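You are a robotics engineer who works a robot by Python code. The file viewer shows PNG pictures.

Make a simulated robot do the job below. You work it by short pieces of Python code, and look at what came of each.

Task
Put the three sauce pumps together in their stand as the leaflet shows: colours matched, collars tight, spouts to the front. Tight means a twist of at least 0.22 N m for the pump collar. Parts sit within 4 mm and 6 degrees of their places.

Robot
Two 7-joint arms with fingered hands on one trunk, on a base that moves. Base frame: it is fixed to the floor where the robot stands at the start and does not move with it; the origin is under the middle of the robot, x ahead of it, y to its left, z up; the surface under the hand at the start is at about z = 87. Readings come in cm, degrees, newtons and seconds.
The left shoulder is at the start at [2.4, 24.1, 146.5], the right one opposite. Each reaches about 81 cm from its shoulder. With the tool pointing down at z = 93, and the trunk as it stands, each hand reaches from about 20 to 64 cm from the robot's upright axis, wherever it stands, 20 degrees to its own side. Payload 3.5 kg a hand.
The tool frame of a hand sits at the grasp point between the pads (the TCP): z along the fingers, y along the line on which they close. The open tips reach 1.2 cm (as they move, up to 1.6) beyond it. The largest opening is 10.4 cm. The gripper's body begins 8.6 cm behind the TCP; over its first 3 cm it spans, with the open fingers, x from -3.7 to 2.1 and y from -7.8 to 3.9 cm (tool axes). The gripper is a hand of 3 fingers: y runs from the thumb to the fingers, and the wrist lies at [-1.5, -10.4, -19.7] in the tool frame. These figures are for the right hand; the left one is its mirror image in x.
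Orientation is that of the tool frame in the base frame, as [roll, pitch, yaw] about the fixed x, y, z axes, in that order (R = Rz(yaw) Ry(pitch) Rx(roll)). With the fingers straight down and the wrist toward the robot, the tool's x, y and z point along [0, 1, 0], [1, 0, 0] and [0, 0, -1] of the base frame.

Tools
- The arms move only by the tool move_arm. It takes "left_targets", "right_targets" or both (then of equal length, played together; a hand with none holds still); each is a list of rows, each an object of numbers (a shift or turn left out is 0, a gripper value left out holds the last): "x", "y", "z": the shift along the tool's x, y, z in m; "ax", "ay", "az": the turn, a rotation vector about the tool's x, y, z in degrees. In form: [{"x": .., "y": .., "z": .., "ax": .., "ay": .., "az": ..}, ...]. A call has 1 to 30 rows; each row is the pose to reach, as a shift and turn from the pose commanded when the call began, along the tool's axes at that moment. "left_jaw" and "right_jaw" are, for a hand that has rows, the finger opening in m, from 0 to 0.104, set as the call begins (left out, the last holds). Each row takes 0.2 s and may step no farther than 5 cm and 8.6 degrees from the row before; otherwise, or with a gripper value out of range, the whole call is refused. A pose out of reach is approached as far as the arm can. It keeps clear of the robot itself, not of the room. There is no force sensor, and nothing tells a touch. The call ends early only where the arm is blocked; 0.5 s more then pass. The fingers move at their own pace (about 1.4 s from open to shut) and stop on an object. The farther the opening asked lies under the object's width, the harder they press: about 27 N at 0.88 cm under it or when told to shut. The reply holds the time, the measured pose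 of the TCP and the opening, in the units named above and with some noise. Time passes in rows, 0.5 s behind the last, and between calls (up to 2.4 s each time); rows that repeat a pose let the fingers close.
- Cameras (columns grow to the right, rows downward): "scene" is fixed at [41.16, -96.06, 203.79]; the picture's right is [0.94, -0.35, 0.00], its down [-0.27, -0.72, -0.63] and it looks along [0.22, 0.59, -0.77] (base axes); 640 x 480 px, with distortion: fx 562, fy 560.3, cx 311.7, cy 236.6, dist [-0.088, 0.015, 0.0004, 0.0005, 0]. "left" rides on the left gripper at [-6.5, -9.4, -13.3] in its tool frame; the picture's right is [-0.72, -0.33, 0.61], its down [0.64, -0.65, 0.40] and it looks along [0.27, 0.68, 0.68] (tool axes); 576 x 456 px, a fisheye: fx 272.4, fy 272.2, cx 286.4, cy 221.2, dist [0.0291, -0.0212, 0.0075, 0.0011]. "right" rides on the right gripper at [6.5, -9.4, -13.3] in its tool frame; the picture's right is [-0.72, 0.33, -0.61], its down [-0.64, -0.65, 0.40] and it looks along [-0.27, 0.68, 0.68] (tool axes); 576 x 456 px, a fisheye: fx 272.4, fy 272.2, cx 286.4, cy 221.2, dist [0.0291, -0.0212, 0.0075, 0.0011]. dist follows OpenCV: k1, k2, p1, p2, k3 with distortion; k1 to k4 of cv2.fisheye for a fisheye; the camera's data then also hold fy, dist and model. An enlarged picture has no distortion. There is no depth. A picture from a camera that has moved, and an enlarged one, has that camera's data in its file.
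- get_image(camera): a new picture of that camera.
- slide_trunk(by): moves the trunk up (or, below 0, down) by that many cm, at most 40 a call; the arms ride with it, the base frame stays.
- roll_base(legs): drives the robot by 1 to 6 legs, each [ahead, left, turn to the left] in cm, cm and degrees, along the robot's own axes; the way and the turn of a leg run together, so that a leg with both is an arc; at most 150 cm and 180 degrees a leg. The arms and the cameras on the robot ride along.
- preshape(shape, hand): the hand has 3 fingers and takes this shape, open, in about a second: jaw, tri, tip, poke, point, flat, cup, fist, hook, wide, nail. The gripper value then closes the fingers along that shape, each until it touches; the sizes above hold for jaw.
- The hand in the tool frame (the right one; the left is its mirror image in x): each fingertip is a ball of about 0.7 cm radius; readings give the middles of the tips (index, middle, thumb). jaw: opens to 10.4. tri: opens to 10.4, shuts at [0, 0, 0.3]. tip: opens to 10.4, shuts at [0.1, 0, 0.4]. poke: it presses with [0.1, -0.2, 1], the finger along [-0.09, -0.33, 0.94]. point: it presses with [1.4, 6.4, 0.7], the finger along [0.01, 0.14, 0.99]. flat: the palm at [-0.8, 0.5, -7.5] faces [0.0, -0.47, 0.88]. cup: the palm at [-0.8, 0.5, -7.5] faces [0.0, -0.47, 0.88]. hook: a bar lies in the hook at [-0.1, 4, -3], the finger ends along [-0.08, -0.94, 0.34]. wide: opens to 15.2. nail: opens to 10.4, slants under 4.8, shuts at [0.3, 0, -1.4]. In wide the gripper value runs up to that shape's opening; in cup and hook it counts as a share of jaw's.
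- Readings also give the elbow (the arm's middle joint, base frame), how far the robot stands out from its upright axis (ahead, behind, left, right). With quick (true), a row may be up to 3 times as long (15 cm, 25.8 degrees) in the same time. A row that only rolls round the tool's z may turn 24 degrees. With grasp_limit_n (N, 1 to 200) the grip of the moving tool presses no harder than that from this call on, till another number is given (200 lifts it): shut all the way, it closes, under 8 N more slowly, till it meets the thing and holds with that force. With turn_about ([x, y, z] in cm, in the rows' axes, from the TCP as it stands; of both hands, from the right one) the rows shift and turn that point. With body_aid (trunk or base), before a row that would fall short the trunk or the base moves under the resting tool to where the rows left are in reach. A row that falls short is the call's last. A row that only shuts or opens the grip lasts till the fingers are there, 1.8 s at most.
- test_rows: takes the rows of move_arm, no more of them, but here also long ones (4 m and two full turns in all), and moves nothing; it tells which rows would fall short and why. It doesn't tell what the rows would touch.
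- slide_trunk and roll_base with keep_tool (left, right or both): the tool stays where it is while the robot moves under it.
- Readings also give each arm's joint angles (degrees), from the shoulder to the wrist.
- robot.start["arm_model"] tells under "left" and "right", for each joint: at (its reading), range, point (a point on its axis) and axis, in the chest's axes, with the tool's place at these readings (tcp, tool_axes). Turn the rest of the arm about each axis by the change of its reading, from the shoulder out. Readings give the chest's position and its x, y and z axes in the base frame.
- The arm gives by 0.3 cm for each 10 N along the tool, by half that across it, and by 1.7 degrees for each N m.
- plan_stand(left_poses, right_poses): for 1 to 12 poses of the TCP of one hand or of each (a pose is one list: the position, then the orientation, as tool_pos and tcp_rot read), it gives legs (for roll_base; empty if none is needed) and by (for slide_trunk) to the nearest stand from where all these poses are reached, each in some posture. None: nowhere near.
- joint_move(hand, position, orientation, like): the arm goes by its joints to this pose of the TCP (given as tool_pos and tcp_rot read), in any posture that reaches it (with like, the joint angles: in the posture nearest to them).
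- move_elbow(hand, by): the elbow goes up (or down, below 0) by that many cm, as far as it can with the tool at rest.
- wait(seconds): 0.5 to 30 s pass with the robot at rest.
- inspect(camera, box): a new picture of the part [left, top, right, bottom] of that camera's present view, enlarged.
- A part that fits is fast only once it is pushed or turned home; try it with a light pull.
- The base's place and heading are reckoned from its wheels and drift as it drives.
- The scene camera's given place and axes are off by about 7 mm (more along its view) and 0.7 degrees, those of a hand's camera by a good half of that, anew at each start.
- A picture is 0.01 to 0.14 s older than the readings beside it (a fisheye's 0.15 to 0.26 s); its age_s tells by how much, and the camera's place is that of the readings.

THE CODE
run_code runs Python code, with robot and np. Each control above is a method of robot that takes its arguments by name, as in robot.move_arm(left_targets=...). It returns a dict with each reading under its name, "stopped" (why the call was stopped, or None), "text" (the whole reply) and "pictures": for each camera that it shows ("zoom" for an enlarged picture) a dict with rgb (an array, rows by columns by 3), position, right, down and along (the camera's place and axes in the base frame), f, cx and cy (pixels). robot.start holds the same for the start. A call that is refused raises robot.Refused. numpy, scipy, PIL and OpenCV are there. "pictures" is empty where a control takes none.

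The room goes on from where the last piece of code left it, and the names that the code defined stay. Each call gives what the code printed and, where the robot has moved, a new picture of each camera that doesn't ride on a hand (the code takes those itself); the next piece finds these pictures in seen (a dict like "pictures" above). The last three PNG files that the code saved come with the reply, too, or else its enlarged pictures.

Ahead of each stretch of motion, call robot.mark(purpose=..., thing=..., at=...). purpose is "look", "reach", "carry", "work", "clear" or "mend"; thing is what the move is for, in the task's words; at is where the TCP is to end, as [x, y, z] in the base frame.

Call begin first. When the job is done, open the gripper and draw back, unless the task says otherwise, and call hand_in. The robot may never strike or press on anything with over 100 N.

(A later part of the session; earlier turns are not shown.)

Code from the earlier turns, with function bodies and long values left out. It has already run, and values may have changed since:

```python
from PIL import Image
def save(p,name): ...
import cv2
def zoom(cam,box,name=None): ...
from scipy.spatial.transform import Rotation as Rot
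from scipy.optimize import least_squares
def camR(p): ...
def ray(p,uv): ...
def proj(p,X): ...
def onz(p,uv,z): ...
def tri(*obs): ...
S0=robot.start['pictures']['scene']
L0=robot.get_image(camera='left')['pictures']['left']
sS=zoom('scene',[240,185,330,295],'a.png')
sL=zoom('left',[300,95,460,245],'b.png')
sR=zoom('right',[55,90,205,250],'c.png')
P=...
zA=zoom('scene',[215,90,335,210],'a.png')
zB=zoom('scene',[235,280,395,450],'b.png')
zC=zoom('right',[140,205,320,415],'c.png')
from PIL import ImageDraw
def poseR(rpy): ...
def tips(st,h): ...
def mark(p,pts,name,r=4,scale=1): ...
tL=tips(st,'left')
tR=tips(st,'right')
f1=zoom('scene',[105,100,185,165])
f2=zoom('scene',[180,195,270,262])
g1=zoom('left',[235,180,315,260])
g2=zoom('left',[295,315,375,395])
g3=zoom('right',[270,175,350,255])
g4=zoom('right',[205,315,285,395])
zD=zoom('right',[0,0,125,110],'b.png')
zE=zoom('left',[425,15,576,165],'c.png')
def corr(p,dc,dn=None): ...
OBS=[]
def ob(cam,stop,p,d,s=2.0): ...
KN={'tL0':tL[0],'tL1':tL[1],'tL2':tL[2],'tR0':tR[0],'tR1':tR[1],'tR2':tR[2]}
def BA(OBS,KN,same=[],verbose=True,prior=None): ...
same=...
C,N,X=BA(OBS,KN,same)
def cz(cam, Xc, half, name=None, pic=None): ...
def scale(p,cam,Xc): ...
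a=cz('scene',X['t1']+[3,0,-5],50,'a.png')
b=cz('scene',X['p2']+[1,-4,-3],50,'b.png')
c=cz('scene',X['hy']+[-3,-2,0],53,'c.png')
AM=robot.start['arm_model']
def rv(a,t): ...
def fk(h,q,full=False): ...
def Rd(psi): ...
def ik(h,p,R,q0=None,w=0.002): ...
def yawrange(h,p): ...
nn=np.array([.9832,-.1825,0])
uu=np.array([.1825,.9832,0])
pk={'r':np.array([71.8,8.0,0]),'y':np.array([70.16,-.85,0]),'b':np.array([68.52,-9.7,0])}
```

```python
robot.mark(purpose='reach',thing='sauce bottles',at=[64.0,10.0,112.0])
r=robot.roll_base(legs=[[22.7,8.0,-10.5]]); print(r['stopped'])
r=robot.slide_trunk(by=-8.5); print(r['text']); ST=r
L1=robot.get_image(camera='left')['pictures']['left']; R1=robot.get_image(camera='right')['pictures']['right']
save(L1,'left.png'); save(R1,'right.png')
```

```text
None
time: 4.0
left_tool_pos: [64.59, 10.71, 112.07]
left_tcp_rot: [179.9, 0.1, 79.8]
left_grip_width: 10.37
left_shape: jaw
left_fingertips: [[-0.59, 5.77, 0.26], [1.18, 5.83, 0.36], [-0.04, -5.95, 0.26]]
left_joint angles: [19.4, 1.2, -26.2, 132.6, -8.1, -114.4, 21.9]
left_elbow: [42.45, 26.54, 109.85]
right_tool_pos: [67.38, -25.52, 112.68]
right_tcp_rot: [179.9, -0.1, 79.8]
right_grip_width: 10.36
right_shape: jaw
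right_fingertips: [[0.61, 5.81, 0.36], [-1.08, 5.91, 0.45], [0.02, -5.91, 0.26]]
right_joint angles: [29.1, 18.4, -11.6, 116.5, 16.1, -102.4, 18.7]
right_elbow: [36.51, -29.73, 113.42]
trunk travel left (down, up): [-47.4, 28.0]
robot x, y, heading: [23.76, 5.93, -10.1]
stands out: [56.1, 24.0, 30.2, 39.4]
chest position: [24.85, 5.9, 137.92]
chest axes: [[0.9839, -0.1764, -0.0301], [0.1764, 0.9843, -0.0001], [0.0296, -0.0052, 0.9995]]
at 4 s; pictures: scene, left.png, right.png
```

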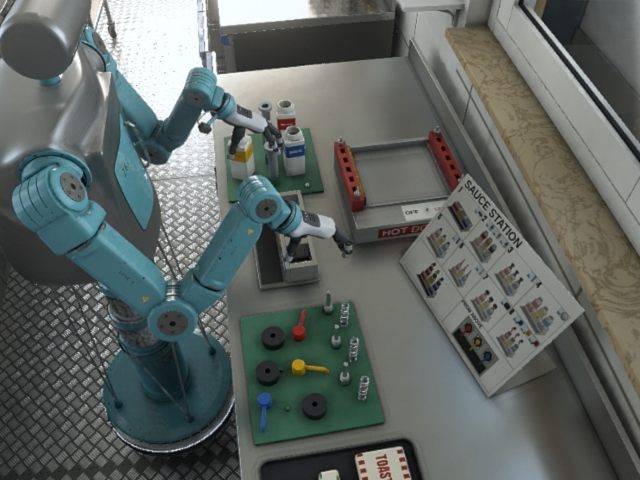

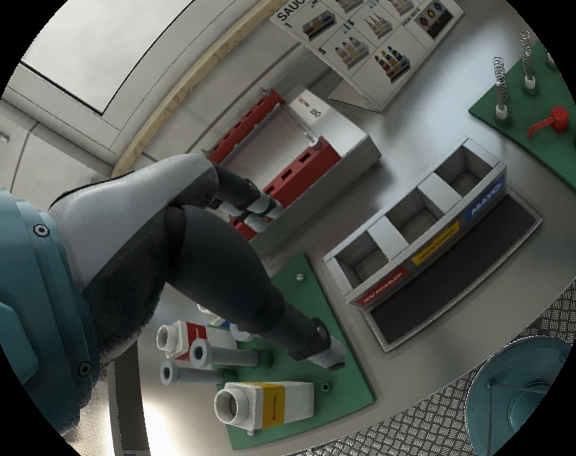

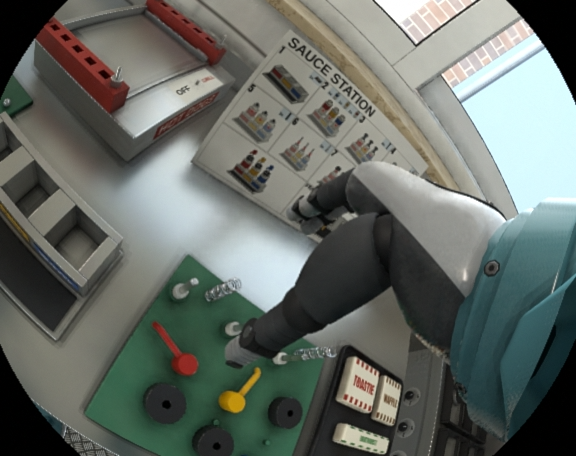

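```python
l1a=zoom('left',[315,130,515,320],'a.png'); l1b=zoom('left',[150,295,345,450],'b.png'); r1a=zoom('right',[140,255,320,440],'c.png')
print(proj(corr(l1a,C['left']),np.array([X[k] for k in ['fk','bk','fm','bm','k1','k2','m1','m2']])))
print(proj(corr(l1b,C['left']),np.array([X[k] for k in ['By','Br','Bb','t1','t2','t3','ring']])))
print(proj(corr(r1a,C['right']),np.array([X[k] for k in ['cA','cC','p1','s1','hr','hy','mb']])))
```

```text
[[ 76.89 444.28]
 [ 22.02 348.51]
 [529.52 129.2 ]
 [382.42  63.94]
 [166.87 359.13]
 [115.38 292.62]
 [361.54 219.09]
 [281.43 162.75]]
[[266.85 320.75]
 [124.99 134.62]
 [242.82  26.44]
 [323.23  83.23]
 [215.77 163.97]
 [122.72 233.45]
 [512.08 252.18]]
[[153.15 409.15]
 [469.37 400.79]
 [264.06  67.51]
 [354.12  67.67]
 [229.29 272.27]
 [337.75 374.02]
 [254.77   5.64]]
at 4 s; pictures: a.png, b.png, c.png
```

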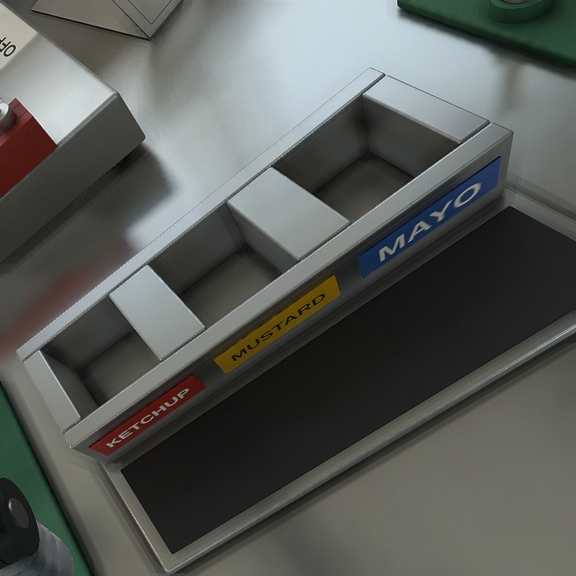

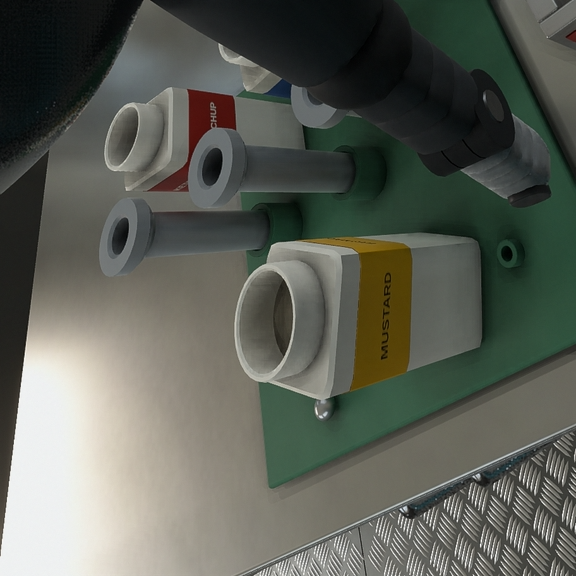

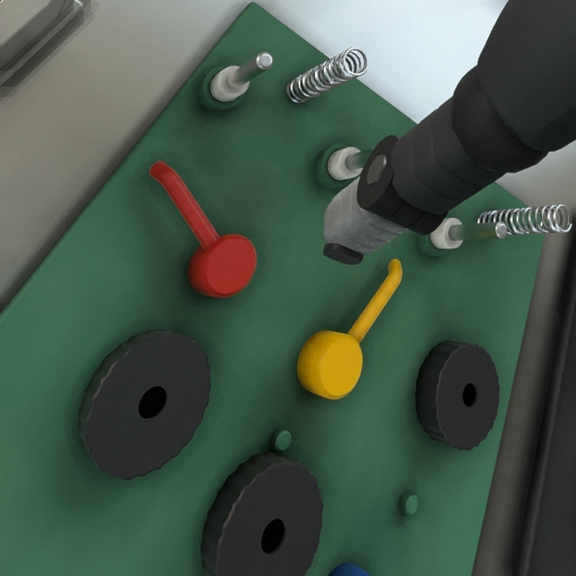

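```python
ob('left','L1',l1a,dict(fk=(63,433),bk=(18,358),fm=(513,132),bm=(374,68),k1=(162,360),k2=(109,294),m1=(349,220),m2=(273,167)),2.5)
OBS[:]=[o for o in OBS if o[3]!='fk']
ob('left','L1',l1b,dict(By=(264,323),Br=(121,137),t2=(212,166),t3=(120,236),ring=(506,254),b3=(324,409)),2)
ob('right','R0',zD,dict(b3=(94,372)),2.5)
ob('right','R1',r1a,dict(cA=(152,402),cB=(273,536),cC=(470,395),p1=(265,61),p3=(501,230),s1=(355,62),s3=(561,219),hr=(231,265),hy=(338,366),mb=(253,2)),1.5)
OLD={'L0','R0'}
def BA(OBS,KN,same=[],verbose=True,init=None):
    cams=['scene','left','right']; stops=sorted({o[1] for o in OBS if o[0]!='scene'}); names=sorted({o[3] for o in OBS if o[3] not in KN})
    X0=[]
    for n in names:
        oo=[(corr(o[2],C[o[0]]),o[4]) for o in OBS if o[3]==n]; X0.append(tri(*oo)[0] if len(oo)>1 else onz(*oo[0],90))
    x0=np.r_[np.ravel([C[c] for c in cams]),np.zeros(3+6*len(stops)),np.ravel(X0)]
    def un(x):
        return {c:x[6*i:6*i+6] for i,c in enumerate(cams)},x[18:21],{s:x[21+6*i:27+6*i] for i,s in enumerate(stops)},dict(zip(names,x[21+6*len(stops):].reshape(-1,3)))
    groups={}
    for i,o in enumerate(OBS): groups.setdefault(id(o[2]),[]).append(i)
    def res(x):
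        Cc,D,N,Xx=un(x); Rz=rv([0,0,1],np.radians(D[2])); tD=np.array([D[0],D[1],0])
        XX={**Xx,**{k:(Rz@v+tD if k[:2] in('tL','tR') else v) for k,v in KN.items()}}; r=np.zeros((len(OBS),2))
        for g in groups.values():
            cam,stop,p=OBS[g[0]][:3]; q=corr(p,Cc[cam],N.get(stop))
            if stop in OLD:
                q['position']=Rz@q['position']+tD
                for k in('right','down','along'): q[k]=Rz@q[k]
            r[g]=(proj(q,np.array([XX[OBS[i][3]] for i in g]))-np.array([OBS[i][4] for i in g]))/np.array([OBS[i][5] for i in g])[:,None]
        r=list(r.ravel())
        r+=list(Cc['scene']/np.array([1,1,1.5,1.2,1.2,1.2]))+list(D/np.array([.4,.4,.4]))
        for c in cams[1:]: r+=list(Cc[c]/np.array([.35,.35,.5,.45,.45,.45]))
        for s in stops: r+=list(N[s]/np.array([.07,.07,.07,.12,.12,.12]))
        for g,sg in same:
            z=np.array([XX[n][2] for n in g if n in XX]); r+=list((z-z.mean())/sg)
        return np.array(r)
    sol=least_squares(res,x0,loss='soft_l1',f_scale=2)
    Cc,D,N,Xx=un(sol.x)
    if verbose:
        print('cost',sol.cost,len(sol.fun)); print(Cc,D)
        for i,o in enumerate(OBS):
            e=sol.fun[2*i:2*i+2]
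            if np.hypot(*e)>2: print('  big',o[0],o[1],o[3],e*o[5])
    return Cc,N,Xx
C,N,X=BA(OBS,KN,same); print(N)
for k,v in X.items(): print(k,v)
def top(p,cam,c,half,n=480,stop=None,grid=1.0,rot=0):
    q=corr(p,C[cam],N.get(stop)); s=np.linspace(-half,half,n)
    gy,gx=np.meshgrid(-s,-s)   # up=+x, left=+y
    W=np.stack([c[0]+gx.ravel(),c[1]+gy.ravel(),np.full(n*n,c[2])],1)
    uv=proj(q,W).astype(np.float32).reshape(n,n,2)
    im=cv2.remap(np.asarray(p['rgb']).astype(np.uint8),uv[...,0],uv[...,1],cv2.INTER_CUBIC)
    return im
def topmark(im,c,half,pts=[],circles=[],ticks=True):
    n=im.shape[0]; I=Image.fromarray(im); d=ImageDraw.Draw(I); k=(n-1)/(2*half)
    f=lambda P:((half-(P[1]-c[1]))*k,(half-(P[0]-c[0]))*k)
    for P in pts:
        u,v=f(P); d.line([u-5,v,u+5,v],fill=(255,0,0)); d.line([u,v-5,u,v+5],fill=(255,0,0))
    for P,rr in circles:
        u,v=f(P)
        for a in np.arange(0,360,6): 
            d.point([u+rr*k*np.cos(np.radians(a)),v+rr*k*np.sin(np.radians(a))],fill=(255,0,0))
    if ticks:
        for x in range(int(np.ceil(c[0]-half)),int(c[0]+half)+1,max(1,int(half/4))):
            v=f((x,0))[1]; d.line([0,v,8,v],fill=(255,255,0)); d.text((10,v-5),str(x),fill=(255,255,0))
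        for y in range(int(np.ceil(c[1]-half)),int(c[1]+half)+1,max(1,int(half/4))):
            u=f((0,y))[0]; d.line([u,0,u,8],fill=(255,255,0)); d.text((u-5,10),str(y),fill=(255,255,0))
    return np.array(I)
def show(ims,name):
    h=max(i.shape[0] for i in ims); Image.fromarray(np.hstack([np.pad(i,((0,h-i.shape[0]),(0,0),(0,0))) for i in ims])).save(name)
c=np.array([70.2,-.8,X['k1'][2]]); show([topmark(top(l1a,'left',c,15,900,'L1'),c,15)],'a.png')
ims=[]
for k in ['By','Bb','Br']:
    c=X[k]-[0,0,2.2]; ims.append(topmark(top(zA,'scene',c,6,400),c,6,[c]))
show(ims,'b.png')
```

```text
cost 23.32462646340358 314
{'scene': array([-0.17, -0.71,  0.8 ,  1.52, -0.47, -0.1 ]), 'left': array([ 0.06,  0.4 ,  0.1 ,  0.13,  0.11, -0.03]), 'right': array([ 0.26,  0.08, -0.65,  0.21, -0.04, -0.09])} [0.23 0.02 0.15]
  big left L1 bk [-0.71 -6.38]
{'L0': array([-0.  ,  0.03, -0.02,  0.03,  0.01,  0.05]), 'L1': array([-0.01, -0.02,  0.01, -0.05, -0.01, -0.06]), 'R0': array([-0.01, -0.02,  0.03, -0.03, -0.01, -0.02]), 'R1': array([ 0.  ,  0.01, -0.02,  0.03, -0.  ,  0.04])}
Bb [ 80.08  26.95 102.68]
Br [ 82.03  39.99 102.68]
By [ 64.94  30.65 102.68]
b1 [81.1  18.11 88.45]
b3 [64.75 42.77 88.15]
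bk [76.62 11.96 93.75]
bm [ 71.87 -14.55  93.75]
cA [ 55.83 -27.93  90.2 ]
cB [ 51.94 -36.18  90.2 ]
cC [ 59.05 -47.23  90.2 ]
dk [62.66 14.08 88.11]
dm [ 57.96 -11.57  88.11]
fm [ 64.18 -13.13  93.75]
hb [ 49.31 -42.35  90.15]
hr [ 61.89 -29.    90.15]
hy [ 58.8  -37.27  90.15]
k1 [68.74  5.9  93.76]
k2 [74.32  4.85 93.75]
m1 [66.67 -6.07 93.75]
m2 [72.17 -7.13 93.75]
ma [ 50.15 -19.04  87.63]
mb [ 77.67 -23.97  87.6 ]
mc [ 44.62 -50.16  87.62]
md [ 71.8  -55.22  87.61]
p1 [ 70.9  -24.63  95.71]
p2 [ 69.22 -33.94  95.71]
p3 [ 67.54 -43.3   95.71]
ring [63.61 24.9  89.06]
s1 [ 73.06 -29.57  96.17]
s2 [ 71.39 -38.87  96.17]
s3 [ 69.68 -48.25  96.18]
t1 [ 72.44  23.18 102.17]
t2 [ 74.29  32.43 102.17]
t3 [ 76.19  41.8  102.17]
at 4 s; pictures: a.png, b.png
```

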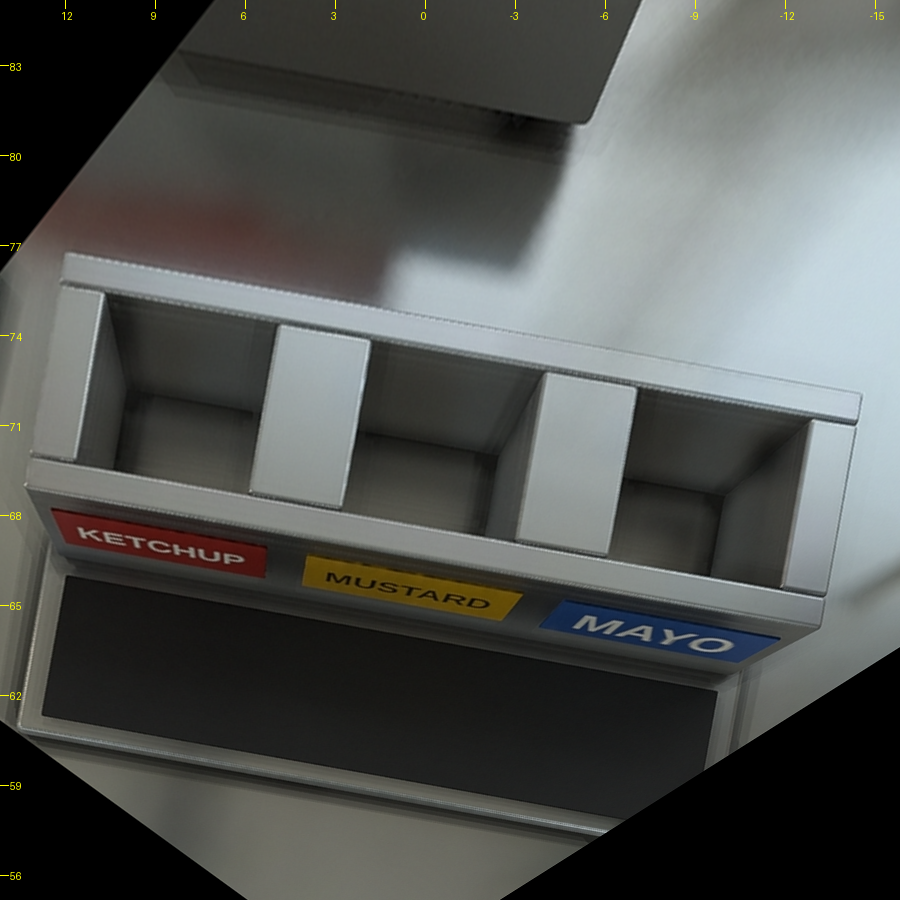

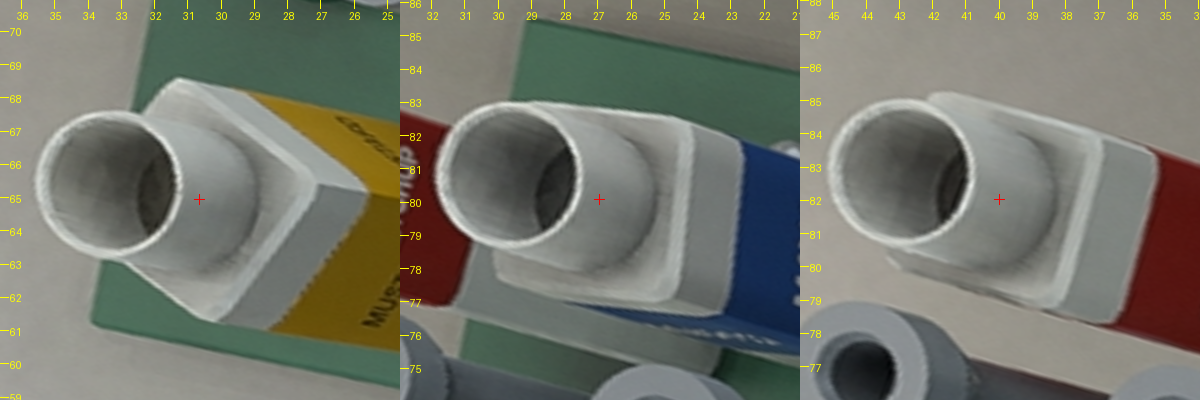

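```python
pk={'r':np.array([72.12,8.24,0]),'y':np.array([70.5,-.6,0]),'b':np.array([68.9,-9.45,0])}
PSI0=-10.2
def Rq(q):  # q=[x,y,z,psi,tx,ty]; tilt is a rotation vector about base x,y
    return Rot.from_rotvec(np.radians([q[4],q[5],0])).as_matrix()@Rd(q[3])
def meas(h,s=None):
    s=s or ST; R=poseR(s[h+'_tcp_rot']); z=-R[:,2]; ax=np.cross([0,0,1],z); T=Rot.from_rotvec(ax).as_matrix(); y=(T.T@R)[:,1]
    return np.r_[s[h+'_tool_pos'],np.degrees(np.arctan2(y[1],y[0])),np.degrees(ax[:2])]
CMD={'left':np.r_[64.59,10.71,112.07,-10.15,0,0],'right':np.r_[67.38,-25.52,112.68,-10.15,0,0]}
WT=np.array([1,1,1,.52,.52,.52])
def W(p,psi=None,r=3.,v=None,tilt=None): return dict(p=np.array(p,float),psi=psi,r=r,v=v,tilt=tilt)
def plan(h,wps,vmax=4.2,acc=1.3,vend=.5,q0=None):
    Q=[np.array(CMD[h] if q0 is None else q0,float)]
    for w in wps: Q.append(np.r_[w['p'],Q[-1][3] if w['psi'] is None else w['psi'],Q[-1][4:] if w['tilt'] is None else w['tilt']])
    Q=np.array(Q); L=np.linalg.norm(np.diff(Q,axis=0)[:,:3],axis=1)+1e-9
    pts=[Q[0]];vl=[wps[0]['v'] or vmax]; cur=Q[0]
    for i,w in enumerate(wps):
        j=i+1; vv=w['v'] or vmax
        if j<len(Q)-1 and w['r']>0:
            a=Q[j]+(Q[j-1]-Q[j])*min(w['r']/L[i],.5); b=Q[j]+(Q[j+1]-Q[j])*min(w['r']/L[j],.5)
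        else: a=b=Q[j]
        for t in np.linspace(0,1,60)[1:]: pts.append(cur+(a-cur)*t); vl.append(vv)
        if b is not a:
            v2=wps[i+1]['v'] or vmax
            for t in np.linspace(0,1,30)[1:]: pts.append((1-t)**2*a+2*t*(1-t)*Q[j]+t*t*b); vl.append(max(vv,v2))
        cur=b
    pts=np.array(pts); d=np.diff(pts,axis=0)*WT
    ds=np.maximum(np.linalg.norm(d[:,:3],axis=1),np.linalg.norm(d[:,3:],axis=1))+1e-9
    v=np.array(vl,float); v[0]=min(v[0],.7); v[-1]=min(v[-1],vend)
    for i in range(1,len(v)): v[i]=min(v[i],np.sqrt(v[i-1]**2+2*acc*ds[i-1]))
    for i in range(len(v)-2,-1,-1): v[i]=min(v[i],np.sqrt(v[i+1]**2+2*acc*ds[i]))
    t=np.r_[0,np.cumsum(ds/((v[1:]+v[:-1])/2))]; n=max(1,int(np.ceil(t[-1])))
    tt=np.linspace(0,t[-1],n+1)[1:]
    return np.stack([np.interp(tt,t,pts[:,k]) for k in range(6)],1)
def torows(h,Qs):
    q0=CMD[h];R0=Rq(q0);out=[]
    for q in Qs:
        s=R0.T@(q[:3]-q0[:3])/100; a=np.degrees(Rot.from_matrix(R0.T@Rq(q)).as_rotvec())
        out.append(dict(x=float(s[0]),y=float(s[1]),z=float(s[2]),ax=float(a[0]),ay=float(a[1]),az=float(a[2])))
    return out
def test(h,Qs):
    Qs=np.array(Qs)
    if len(Qs)>30: Qs=Qs[np.linspace(0,len(Qs)-1,30).round().astype(int)]
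    r=robot.test_rows(**{h+'_targets':torows(h,Qs)}); print(len(Qs),r['text']); return r
def run(left=None,right=None,lj=None,rj=None,**kw):
    global ST
    n=max(len(x) for x in (left,right) if x is not None)
    P={h:(None if x is None else np.vstack([x]+[x[-1]]*(n-len(x)))) for h,x in (('left',left),('right',right))}
    for i in range(0,n,30):
        a=dict(kw)
        for h,j in (('left',lj),('right',rj)):
            if P[h] is not None:
                a[h+'_targets']=torows(h,P[h][i:i+30])
                if j is not None: a[h+'_jaw']=j/100
        ST=robot.move_arm(**a)
        for h in P:
            if P[h] is not None: CMD[h]=P[h][i:i+30][-1].copy()
        if ST['stopped']: print('STOPPED',ST['stopped'],ST['text']); break
    for h in P:
        if P[h] is not None:
            e=meas(h)-CMD[h]; e[3]=(e[3]+180)%360-180
            print(h,'t=%.1f'%ST['time'],'n',n,'cmd',CMD[h],'err',e,'grip',ST[h+'_grip_width'],'q',ST[h+'_joint angles'])
    return ST
def grip(h,w,**kw): return run(**{h:np.array([CMD[h]]),h[0]+'j':w},**kw)
pl=plan('left',[W([64.94,30.65,107],-36.5)]); test('left',np.vstack([pl,[[64.94,30.65,98.5,-36.5,0,0]]]))
pr=plan('right',[W([58,-41,108],-10.2)]); test('right',pr)
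test('left',[[82.03,39.99,108,76.5,0,0],[82.03,39.99,98.5,76.5,0,0]])
test('left',[[80.08,26.95,108,-5.5,0,0],[80.08,26.95,98.5,-5.5,0,0],[80.08,26.95,114.5,-5.5,0,0],[68.9,-9.45,114.5,-10,0,0],[68.9,-9.45,99,-10,0,0]])
r=robot.get_image(camera='left'); print(r.keys(), r['pictures']['left']['position'],L1['position'])
```

```text
9 every row is in reach
left fingertips at the last pose, as now bent (base frame): [[69.2, 26.6, 98.2], [70.3, 27.9, 98.1], [60.2, 34.0, 98.3]]
7 every row is in reach
right fingertips at the last pose, as now bent (base frame): [[63.9, -41.4, 107.5], [63.7, -43.1, 107.4], [52.3, -39.9, 107.6]]
2 every row is in reach
left fingertips at the last pose, as now bent (base frame): [[83.9, 45.4, 98.2], [82.3, 45.9, 98.1], [80.6, 34.1, 98.3]]
5 every row is in reach
left fingertips at the last pose, as now bent (base frame): [[74.5, -11.2, 98.7], [74.9, -9.5, 98.6], [63.1, -8.5, 98.8]]
dict_keys(['stopped', 'text', 'taken', 'pictures']) [ 54.22   5.87 125.45] [ 54.22   5.87 125.45]
at 4 s; pictures: scene
```

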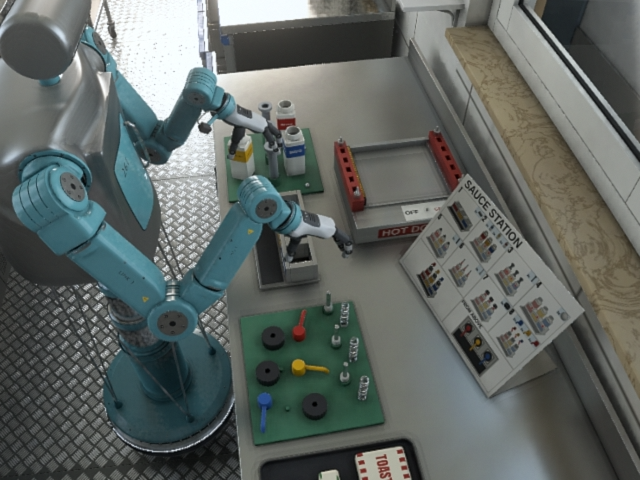

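```python
def pic(h):
    return robot.get_image(camera=h)['pictures'][h]
def zoomat(cam,pts,margin=20,name=None,p=None,minhalf=0):
    p=p or (S0 if cam=='scene' else pic(cam)); uv=proj(corr(p,C[cam]),np.atleast_2d(pts)); H,Wd=p['rgb'].shape[:2]
    lo=uv.min(0)-margin; hi=uv.max(0)+margin; c=(lo+hi)/2; hw=np.maximum((hi-lo)/2,minhalf)
    box=[max(0,c[0]-hw[0]),max(0,c[1]-hw[1]),min(Wd,c[0]+hw[0]),min(H,c[1]+hw[1])]
    return zoom(cam,[int(round(b)) for b in box],name)
robot.mark(purpose='reach',thing='mustard bottle',at=[64.94,30.65,98.5])
run(left=plan('left',[W([64.94,30.65,111],-36.5,r=5),W([64.94,30.65,106])]),right=pr,lj=8.5,rj=4.5)
L2=pic('left'); save(L2,'left.png')
l2a=zoomat('left',[X['By'],X['By']-[0,0,6]],45,'a.png',L2)
c=X['By']; show([topmark(top(l2a,'left',c,4),c,4,[c],[(c,2.15)])],'b.png')
```

```text
left t=6.1 n 9 cmd [ 64.94  30.65 106.   -36.5    0.     0.  ] err [-0.1  -0.12  0.08  0.1  -0.18 -0.24] grip 8.44 q [-5.3, 31.3, 14.3, 129.1, 48.2, -86.7, -12.6]
right t=6.1 n 9 cmd [ 58.  -41.  108.  -10.2   0.    0. ] err [-0.23  0.01 -0.17  0.    0.1  -0.02] grip 4.51 q [4.8, 32.9, 16.9, 117.6, 36.5, -88.1, 2.1]
at 6 s; pictures: scene, left.png, a.png, b.png
```

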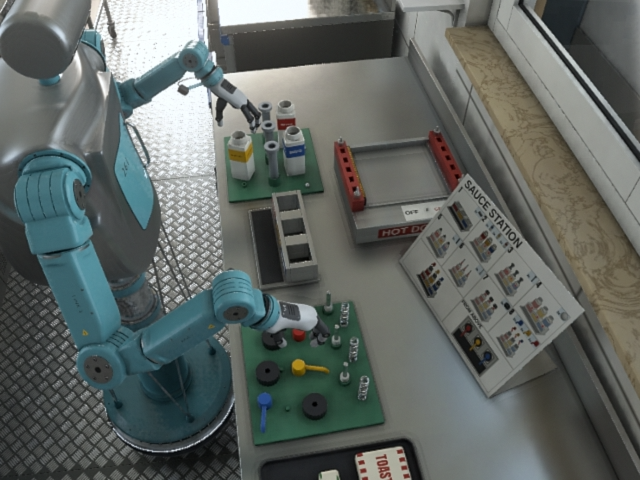

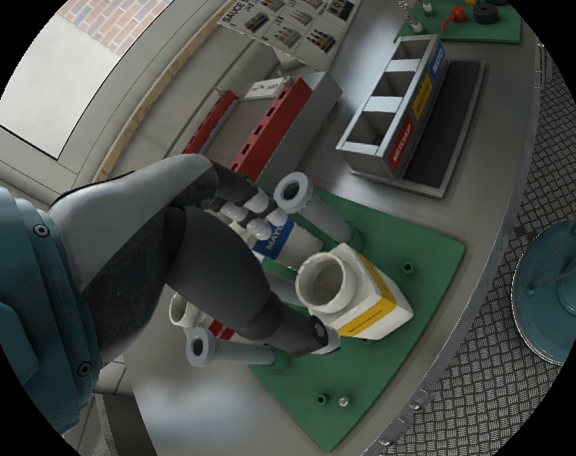

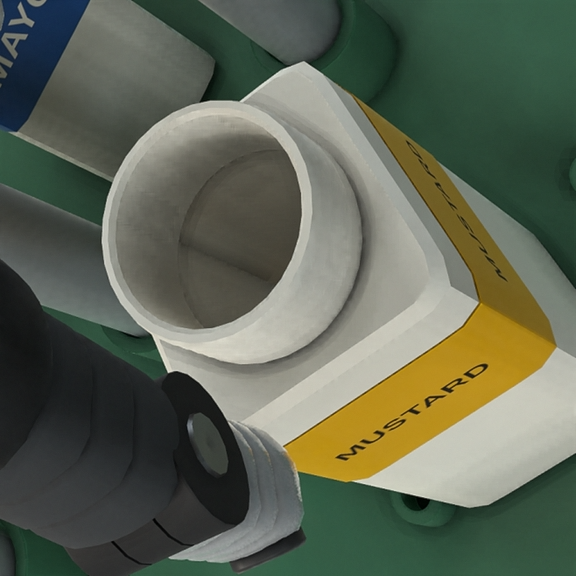

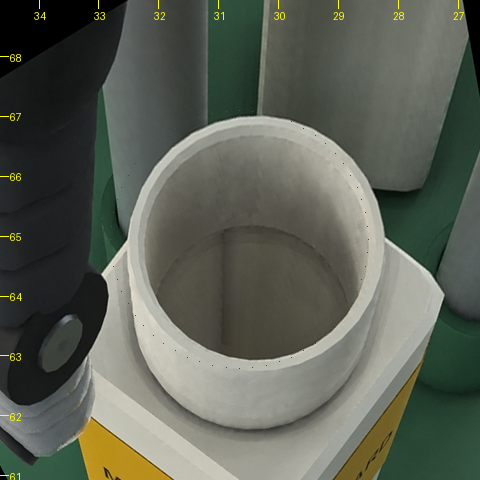

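```python
from scipy.ndimage import map_coordinates,gaussian_filter
def cfit(p,cam,c,r,search=.4,sector=None,pol=0,stop=None,free=True,dbg=False,band=.1):
    # fit a level circle near c (radius r) to edges; sector=(a0,a1) deg in base xy; pol=+1 brighter outside
    q=corr(p,C[cam],N.get(stop)); g=np.asarray(p['rgb']).astype(float)
    g=gaussian_filter(g,(0.8,0.8,0)); c=np.array(c,float)
    ang=np.radians(np.arange(0,360,4) if sector is None else np.concatenate([np.arange(a,b,3) for a,b in np.atleast_2d(sector)]))
    e=np.stack([np.cos(ang),np.sin(ang),0*ang],1)
    def samp(Pt):
        uv=proj(q,Pt.reshape(-1,3)); return np.stack([map_coordinates(g[...,k],[uv[:,1],uv[:,0]],order=1,mode='nearest') for k in range(3)],-1).reshape(Pt.shape)
    def edge(Pt,E,h=.025):
        d=samp(Pt+h*E)-samp(Pt-h*E)
        return np.linalg.norm(d,axis=-1) if pol==0 else pol*d.sum(-1)/1.7
    s=np.arange(-search,search+1e-6,.03); dx,dy=np.meshgrid(s,s); D=np.stack([dx.ravel(),dy.ravel(),0*dx.ravel()],1)
    Pt=c+D[:,None]+r*e[None]; E=np.broadcast_to(e,Pt.shape)
    sc=np.clip(edge(Pt,E,.04),-15,25).mean(1); c1=c+D[np.argmax(sc)]; r1=r
    for it in range(2):
        t=np.arange(-band,band+1e-6,.005); Pt=c1+(r1+t)[:,None,None]*e[None]; m=edge(Pt,np.broadcast_to(e,Pt.shape))
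        k=m.argmax(0); w=np.clip(m.max(0),0,20)/20; pts=c1+(r1+t[k])[:,None]*e
        f=lambda x: w*(np.hypot(pts[:,0]-x[0],pts[:,1]-x[1])-(x[2] if free else r))
        so=least_squares(f,[c1[0],c1[1],r1],loss='cauchy',f_scale=.015); c1=np.r_[so.x[:2],c[2]]; r1=so.x[2] if free else r
    return c1,r1,float(np.median(np.abs(so.fun))),proj(q,c1)
def cshow(p,cam,res,half=None,stop=None,n=320):
    c,r=res[0],res[1]; half=half or r*1.6+.3
    return topmark(top(p,cam,c,half,n,stop),c,half,[c],[(c,r)])
l2b=zoomat('left',[X['t1']],40,None,L2); l2c=zoomat('left',[X['t3']],40,None,L2); l2d=zoomat('left',[X['b3']],35,'b.png',L2)
f1_=cfit(l2a,'left',X['By'],1.92,pol=1); f2_=cfit(l2b,'left',X['t1'],1.07,pol=1); f3_=cfit(l2c,'left',X['t3'],1.07,pol=1)
for f in (f1_,f2_,f3_): print(f)
show([cshow(l2a,'left',f1_),cshow(l2b,'left',f2_,2.6),cshow(l2c,'left',f3_,2.6)],'a.png')
l2e=zoomat('left',[X['k1'],X['bm'],X['fm'],X['bk']],20,'c.png',L2)
print(proj(corr(l2e,C['left']),np.array([X[k] for k in ['k1','k2','m1','m2']])),proj(corr(l2d,C['left']),X['b3']))
```

```text
(array([ 64.91,  30.39, 102.68]), np.float64(1.9556320548354322), 0.013408178523978593, array([198.55, 216.36]))
(array([ 72.07,  23.33, 102.17]), np.float64(0.9925731899796105), 0.002769768030528752, array([302.83, 303.82]))
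(array([ 75.78,  41.58, 102.17]), np.float64(0.9894722115743415), 0.005486705967972516, array([332.88, 249.42]))
[[239.53 424.79]
 [152.52 426.7 ]
 [342.06 242.03]
 [247.14 263.35]] [261.6  246.54]
at 6 s; pictures: b.png, a.png, c.png
```

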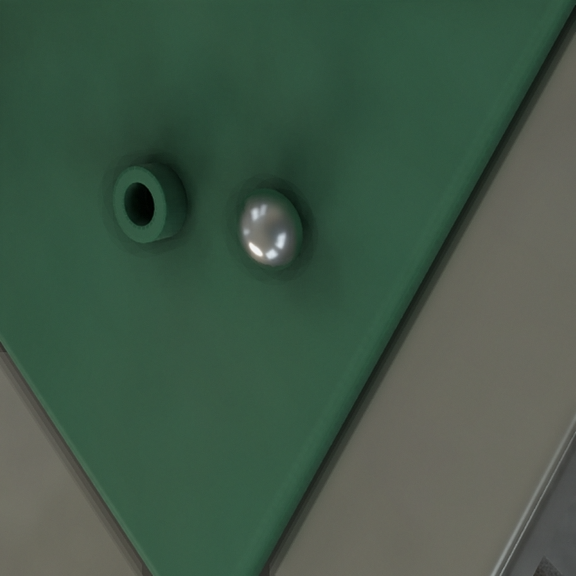

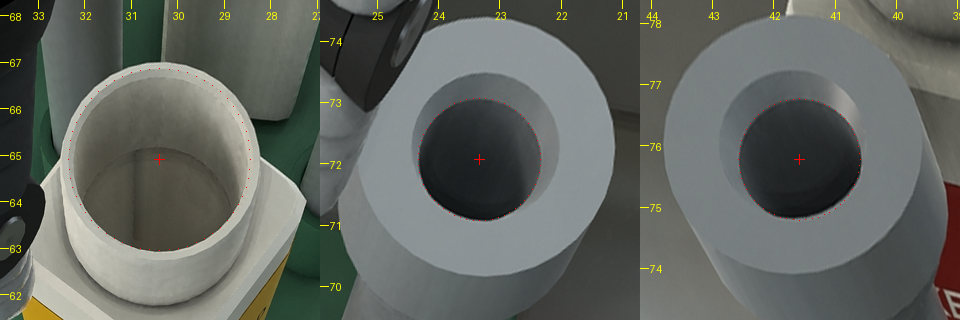

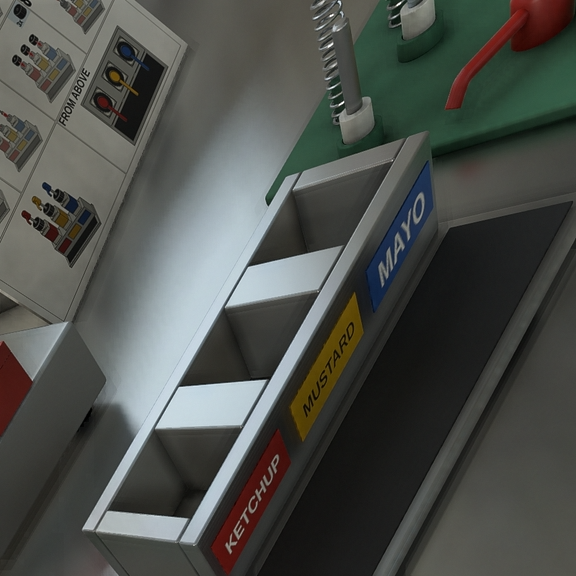

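```python
f1_=cfit(l2a,'left',X['By'],2.12,sector=(-100,100),search=.35); f2_=cfit(l2b,'left',X['t1'],2.1,sector=[(-180,-20),(100,180)]); f3_=cfit(l2c,'left',X['t3'],2.1)
for f in (f1_,f2_,f3_): print(f)
show([cshow(l2a,'left',f1_,2.6),cshow(l2b,'left',f2_,2.6),cshow(l2c,'left',f3_,2.6)],'a.png')
ob('left','L2',l2a,dict(By=f1_[3]),2); ob('left','L2',l2b,dict(t1=f2_[3]),2); ob('left','L2',l2c,dict(t3=f3_[3]),2); ob('left','L2',l2d,dict(b3=(271,228)),2.5)
ob('left','L2',l2e,dict(k1=(242,427),k2=(154,429),m1=(345,246),m2=(247,268)),2)
same.append((['b1','b3'],.03))
C,N,X=BA(OBS,KN,same); print(N)
for k in ['By','Bb','Br','t1','t2','t3','b1','b3','k1','k2','m1','m2']: print(k,X[k])
print(L2['position'],CMD['left'][:3]+Rq(CMD['left'])@[-6.5,-9.4,-13.3], np.array(ST['left_tool_pos'])+poseR(ST['left_tcp_rot'])@[-6.5,-9.4,-13.3])
print(camR(L2).T@Rq(CMD['left'])*100); print(camR(L2).T@poseR(ST['left_tcp_rot'])*100);print(camR(L0).T@Rd(0)*100)
```

```text
(array([ 64.87,  30.37, 102.68]), np.float64(2.1364947775121244), 0.0041945108873155945, array([200.62, 216.29]))
(array([ 72.28,  23.24, 102.17]), np.float64(2.1079190671810992), 0.004009573299413205, array([294.48, 297.04]))
(array([ 76.03,  41.7 , 102.17]), np.float64(2.1092883164989553), 0.005010902702095477, array([324.23, 248.76]))
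cost 26.073363129354924 338
{'scene': array([-0.25, -0.81,  0.67,  1.47, -0.44, -0.16]), 'left': array([ 0.04,  0.43,  0.08,  0.24,  0.1 , -0.1 ]), 'right': array([ 0.24,  0.08, -0.67,  0.22,  0.06, -0.11])} [0.2  0.   0.16]
  big left L1 bk [-0.7  -6.29]
{'L0': array([ 0.  ,  0.02, -0.04,  0.06,  0.06,  0.05]), 'L1': array([-0.01, -0.02, -0.01, -0.06,  0.01, -0.06]), 'L2': array([ 0.01,  0.01,  0.05, -0.06, -0.04,  0.01]), 'R0': array([-0.01, -0.01,  0.02, -0.02, -0.01, -0.03]), 'R1': array([ 0.  ,  0.01, -0.01,  0.02, -0.01,  0.04])}
By [ 64.84  30.38 102.84]
Bb [ 80.    26.75 102.83]
Br [ 81.9   39.74 102.83]
t1 [ 72.45  23.18 102.16]
t2 [ 74.28  32.39 102.16]
t3 [ 76.16  41.74 102.16]
b1 [81.07 18.05 88.52]
b3 [64.61 42.19 88.52]
k1 [68.74  5.87 93.74]
k2 [74.34  4.82 93.74]
m1 [66.67 -6.1  93.73]
m2 [72.22 -7.14 93.72]
[ 53.35  30.91 119.34] [ 53.52  31.02 119.3 ] [ 53.36  30.92 119.33]
[[-71.99 -32.38  61.4 ]
 [ 63.98 -65.22  40.63]
 [ 26.89  68.54  67.67]]
[[-71.93 -32.83  61.23]
 [ 64.1  -65.32  40.29]
 [ 26.77  68.23  68.03]]
[[-71.92 -32.6   61.35]
 [ 64.07 -65.29  40.42]
 [ 26.88  68.37  67.84]]
at 6 s; pictures: a.png
```

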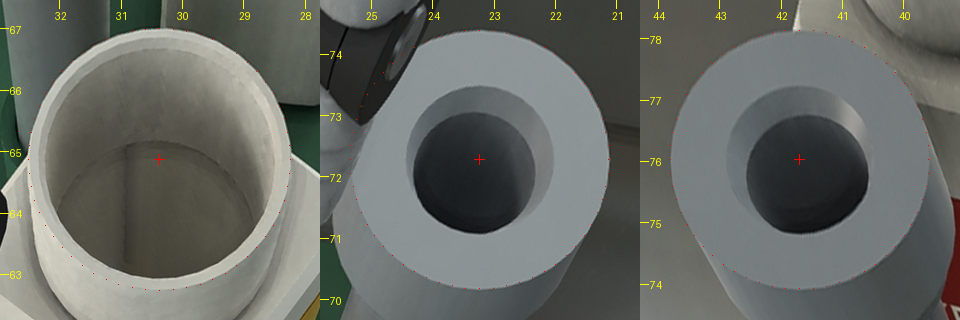

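```python
run(left=plan('left',[W([64.9,30.45,98.7])]))
grip('left',0); print(ST['left_fingertips'])
L3=pic('left'); save(L3,'left.png')
l3a=zoomat('left',[X['By'],X['By']-[0,0,6]],55,'a.png',L3)
z=zoomat('scene',[X['By'],X['By']-[0,0,6]],35,'b.png')
```

```text
left t=7.3 n 4 cmd [ 64.9   30.45  98.7  -36.5    0.     0.  ] err [-0.02 -0.06 -0.01  0.1  -0.1  -0.3 ] grip 8.44 q [-10.3, 26.8, 11.0, 120.6, 43.2, -75.0, -20.5]
left t=9.0 n 1 cmd [ 64.9   30.45  98.7  -36.5    0.     0.  ] err [-0.03 -0.06  0.01  0.1  -0.04 -0.22] grip 5.13 q [-10.3, 26.8, 11.0, 120.7, 43.2, -75.1, -20.5]
[[-0.65, 3.1, 0.47], [1.09, 3.07, 0.39], [0.01, -3.61, 0.36]]
at 9 s; pictures: scene, left.png, a.png, b.png
```

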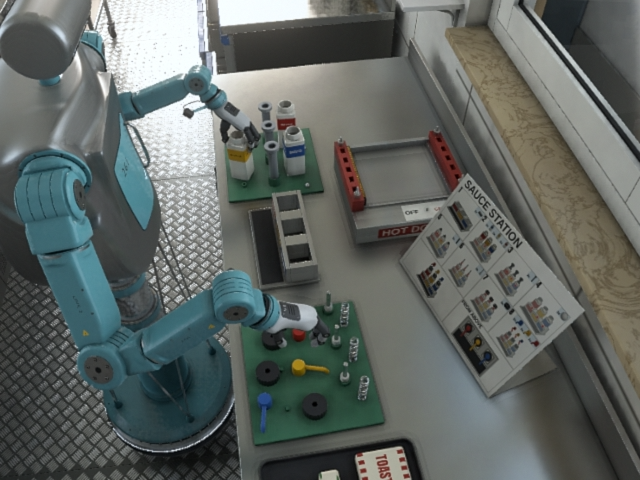

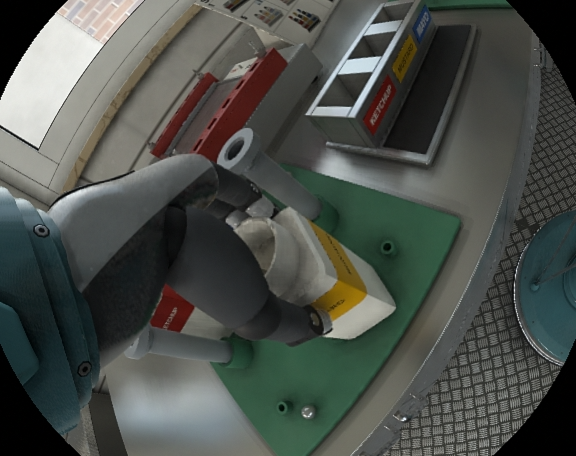

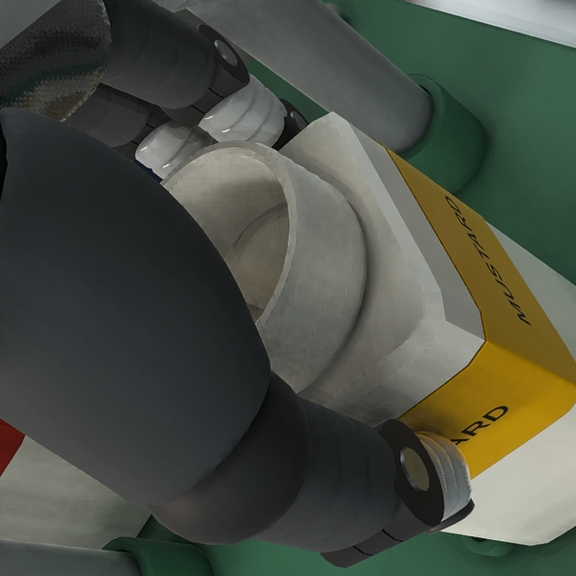

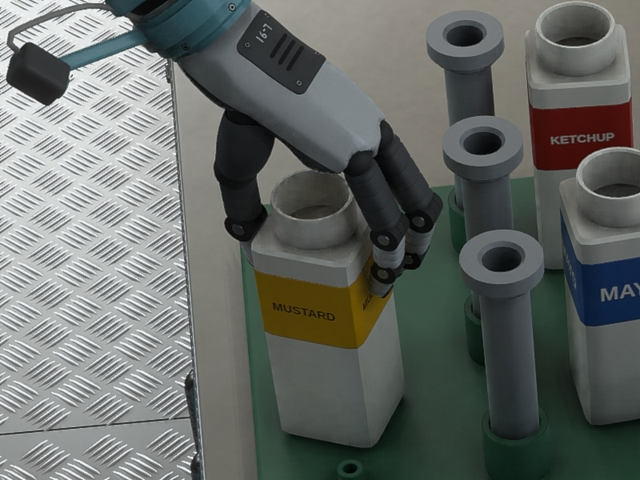

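```python
robot.mark(purpose='carry',thing='mustard bottle',at=[70.6,-.6,99.1])
run(left=plan('left',[W([64.7,30.4,106.5],r=4),W([64.3,17,107.5],-25,r=6),W([70.65,-.65,105.7],PSI0)]))
L4=pic('left'); save(L4,'left.png')
c=pk['y']+[0,0,93.74]
l4a=zoomat('left',[c,c+[0,0,4]],50,'a.png',L4)
s4=zoomat('scene',[c,c+[0,0,14]],25,'b.png'); print(ST['left_fingertips'])
```

```text
left t=11.9 n 12 cmd [ 70.65  -0.65 105.7  -10.2    0.     0.  ] err [-0.22 -0.17  0.09 -0.4  -0.1   0.02] grip 4.54 q [35.8, 3.2, -47.6, 100.3, 0.2, -95.8, 47.6]
[[-0.61, 3.01, 0.39], [1.06, 3.01, 0.38], [0.04, -3.56, 0.22]]
at 12 s; pictures: scene, left.png, a.png, b.png
```

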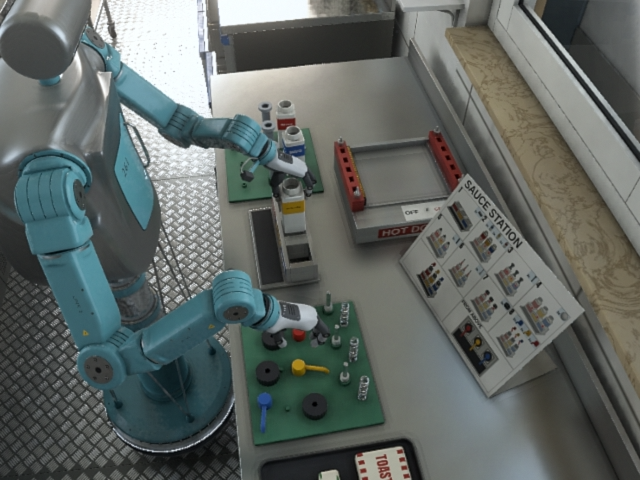

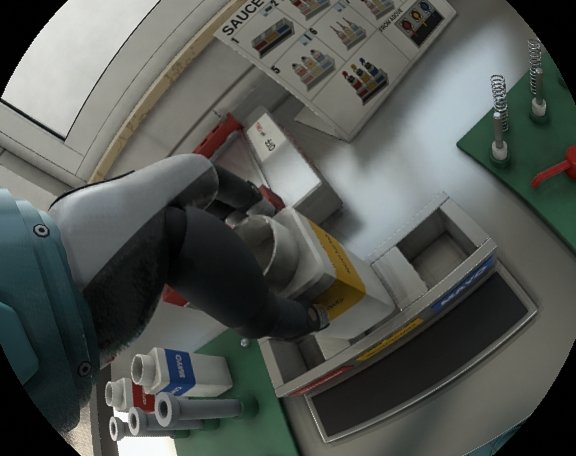

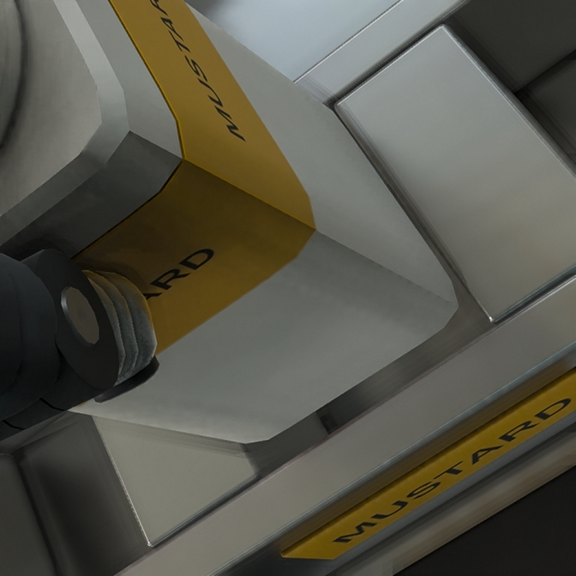

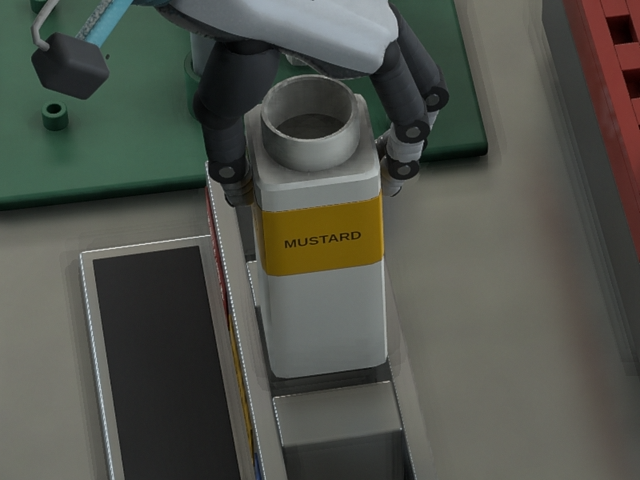

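```python
def sq(c,w,psi=PSI0,w2=None):
    w2=w2 or w; R=rv([0,0,1],np.radians(psi)); return np.array(c)+np.array([[1,1,0],[1,-1,0],[-1,-1,0],[-1,1,0],[1,1,0]])*[w/2,w2/2,0]@R.T
def circ(c,r,n=48): a=np.linspace(0,2*np.pi,n+1); return np.array(c)+r*np.stack([np.cos(a),np.sin(a),0*a],1)
def overlay(p,cam,lines,stop=None,cols=[(255,0,0),(0,255,0),(0,200,255),(255,0,255),(255,255,0)],up=1):
    q=corr(p,C[cam],N.get(stop)); im=np.ascontiguousarray(np.asarray(p['rgb']).astype(np.uint8))
    if up!=1: im=cv2.resize(im,None,fx=up,fy=up,interpolation=cv2.INTER_CUBIC)
    for i,Ls in enumerate(lines):
        uv=(proj(q,np.array(Ls))+.5)*up-.5; cv2.polylines(im,[np.round(uv*16).astype(np.int32)],False,cols[i%len(cols)],1,cv2.LINE_AA,4)
    return im
Ls=[sq(c,5.8,w2=5.8),sq(pk['y']+[0,0,94.9],5.4),circ(pk['y']+[0,0,109.85],2.13),sq(pk['y']+[0,0,107.4],5.4)]
show([overlay(l4a,'left',Ls,up=1.5)],'a.png'); show([overlay(s4,'scene',Ls,up=1.5)],'b.png')
```

```text
at 12 s; pictures: a.png, b.png
```

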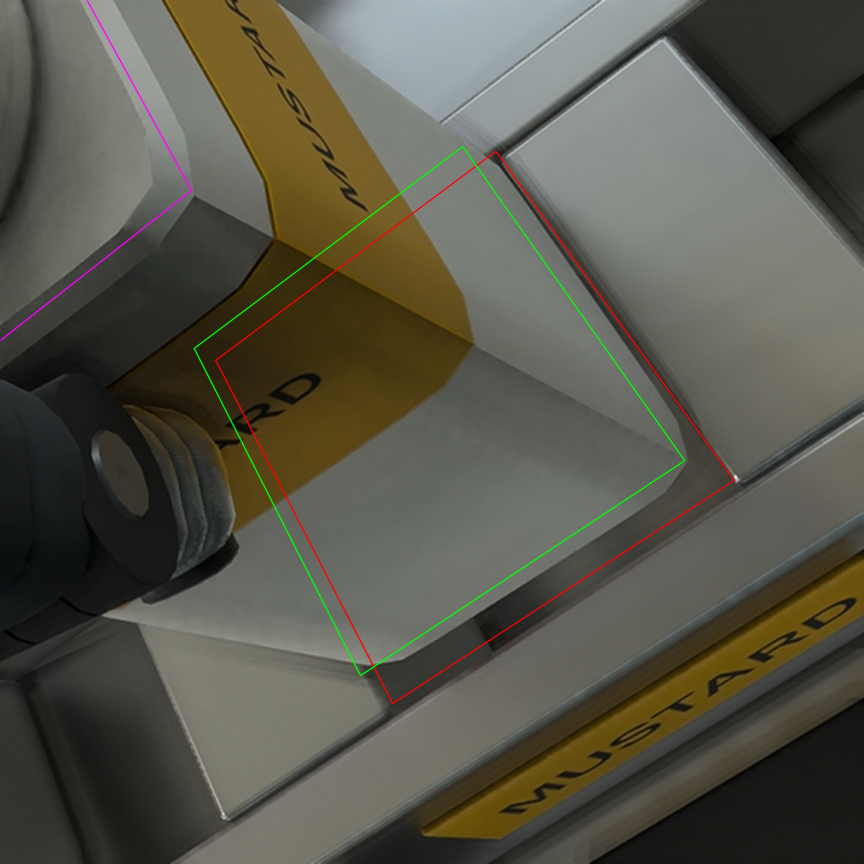

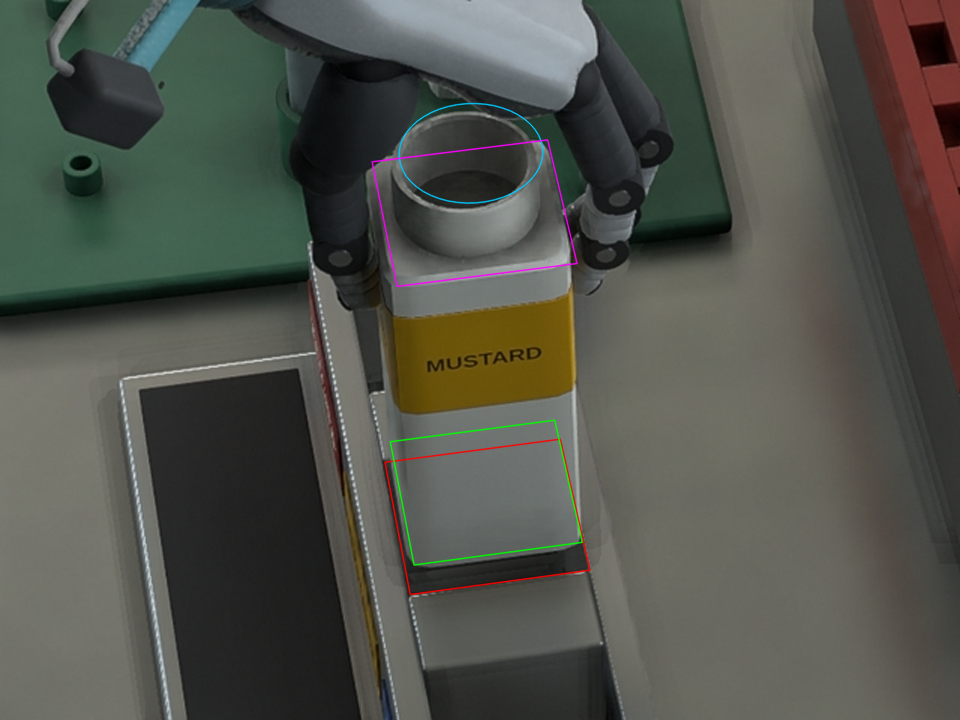

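```python
run(left=plan('left',[W([70.75,-.58,104.2],v=.8,r=.3),W([70.78,-.55,98.95],v=1.5)]))
s5=zoomat('scene',[c,c+[0,0,10]],25)
Ls=[sq(c,5.8,w2=5.8),circ(pk['y']+[0,0,103.2],2.13),sq(pk['y']+[0,0,100.75],5.4)]
show([overlay(s5,'scene',Ls,up=1.5)],'b.png'); print(ST['left_fingertips'])
```

```text
left t=13.6 n 6 cmd [ 70.78  -0.55  98.95 -10.2    0.     0.  ] err [-0.25 -0.13 -0.01 -0.4  -0.18  0.14] grip 4.46 q [31.6, 5.0, -50.3, 93.0, -2.1, -84.4, 50.5]
[[-0.59, 2.87, 0.37], [1.06, 3.01, 0.38], [-0.14, -3.51, 0.29]]
at 14 s; pictures: scene, b.png
```

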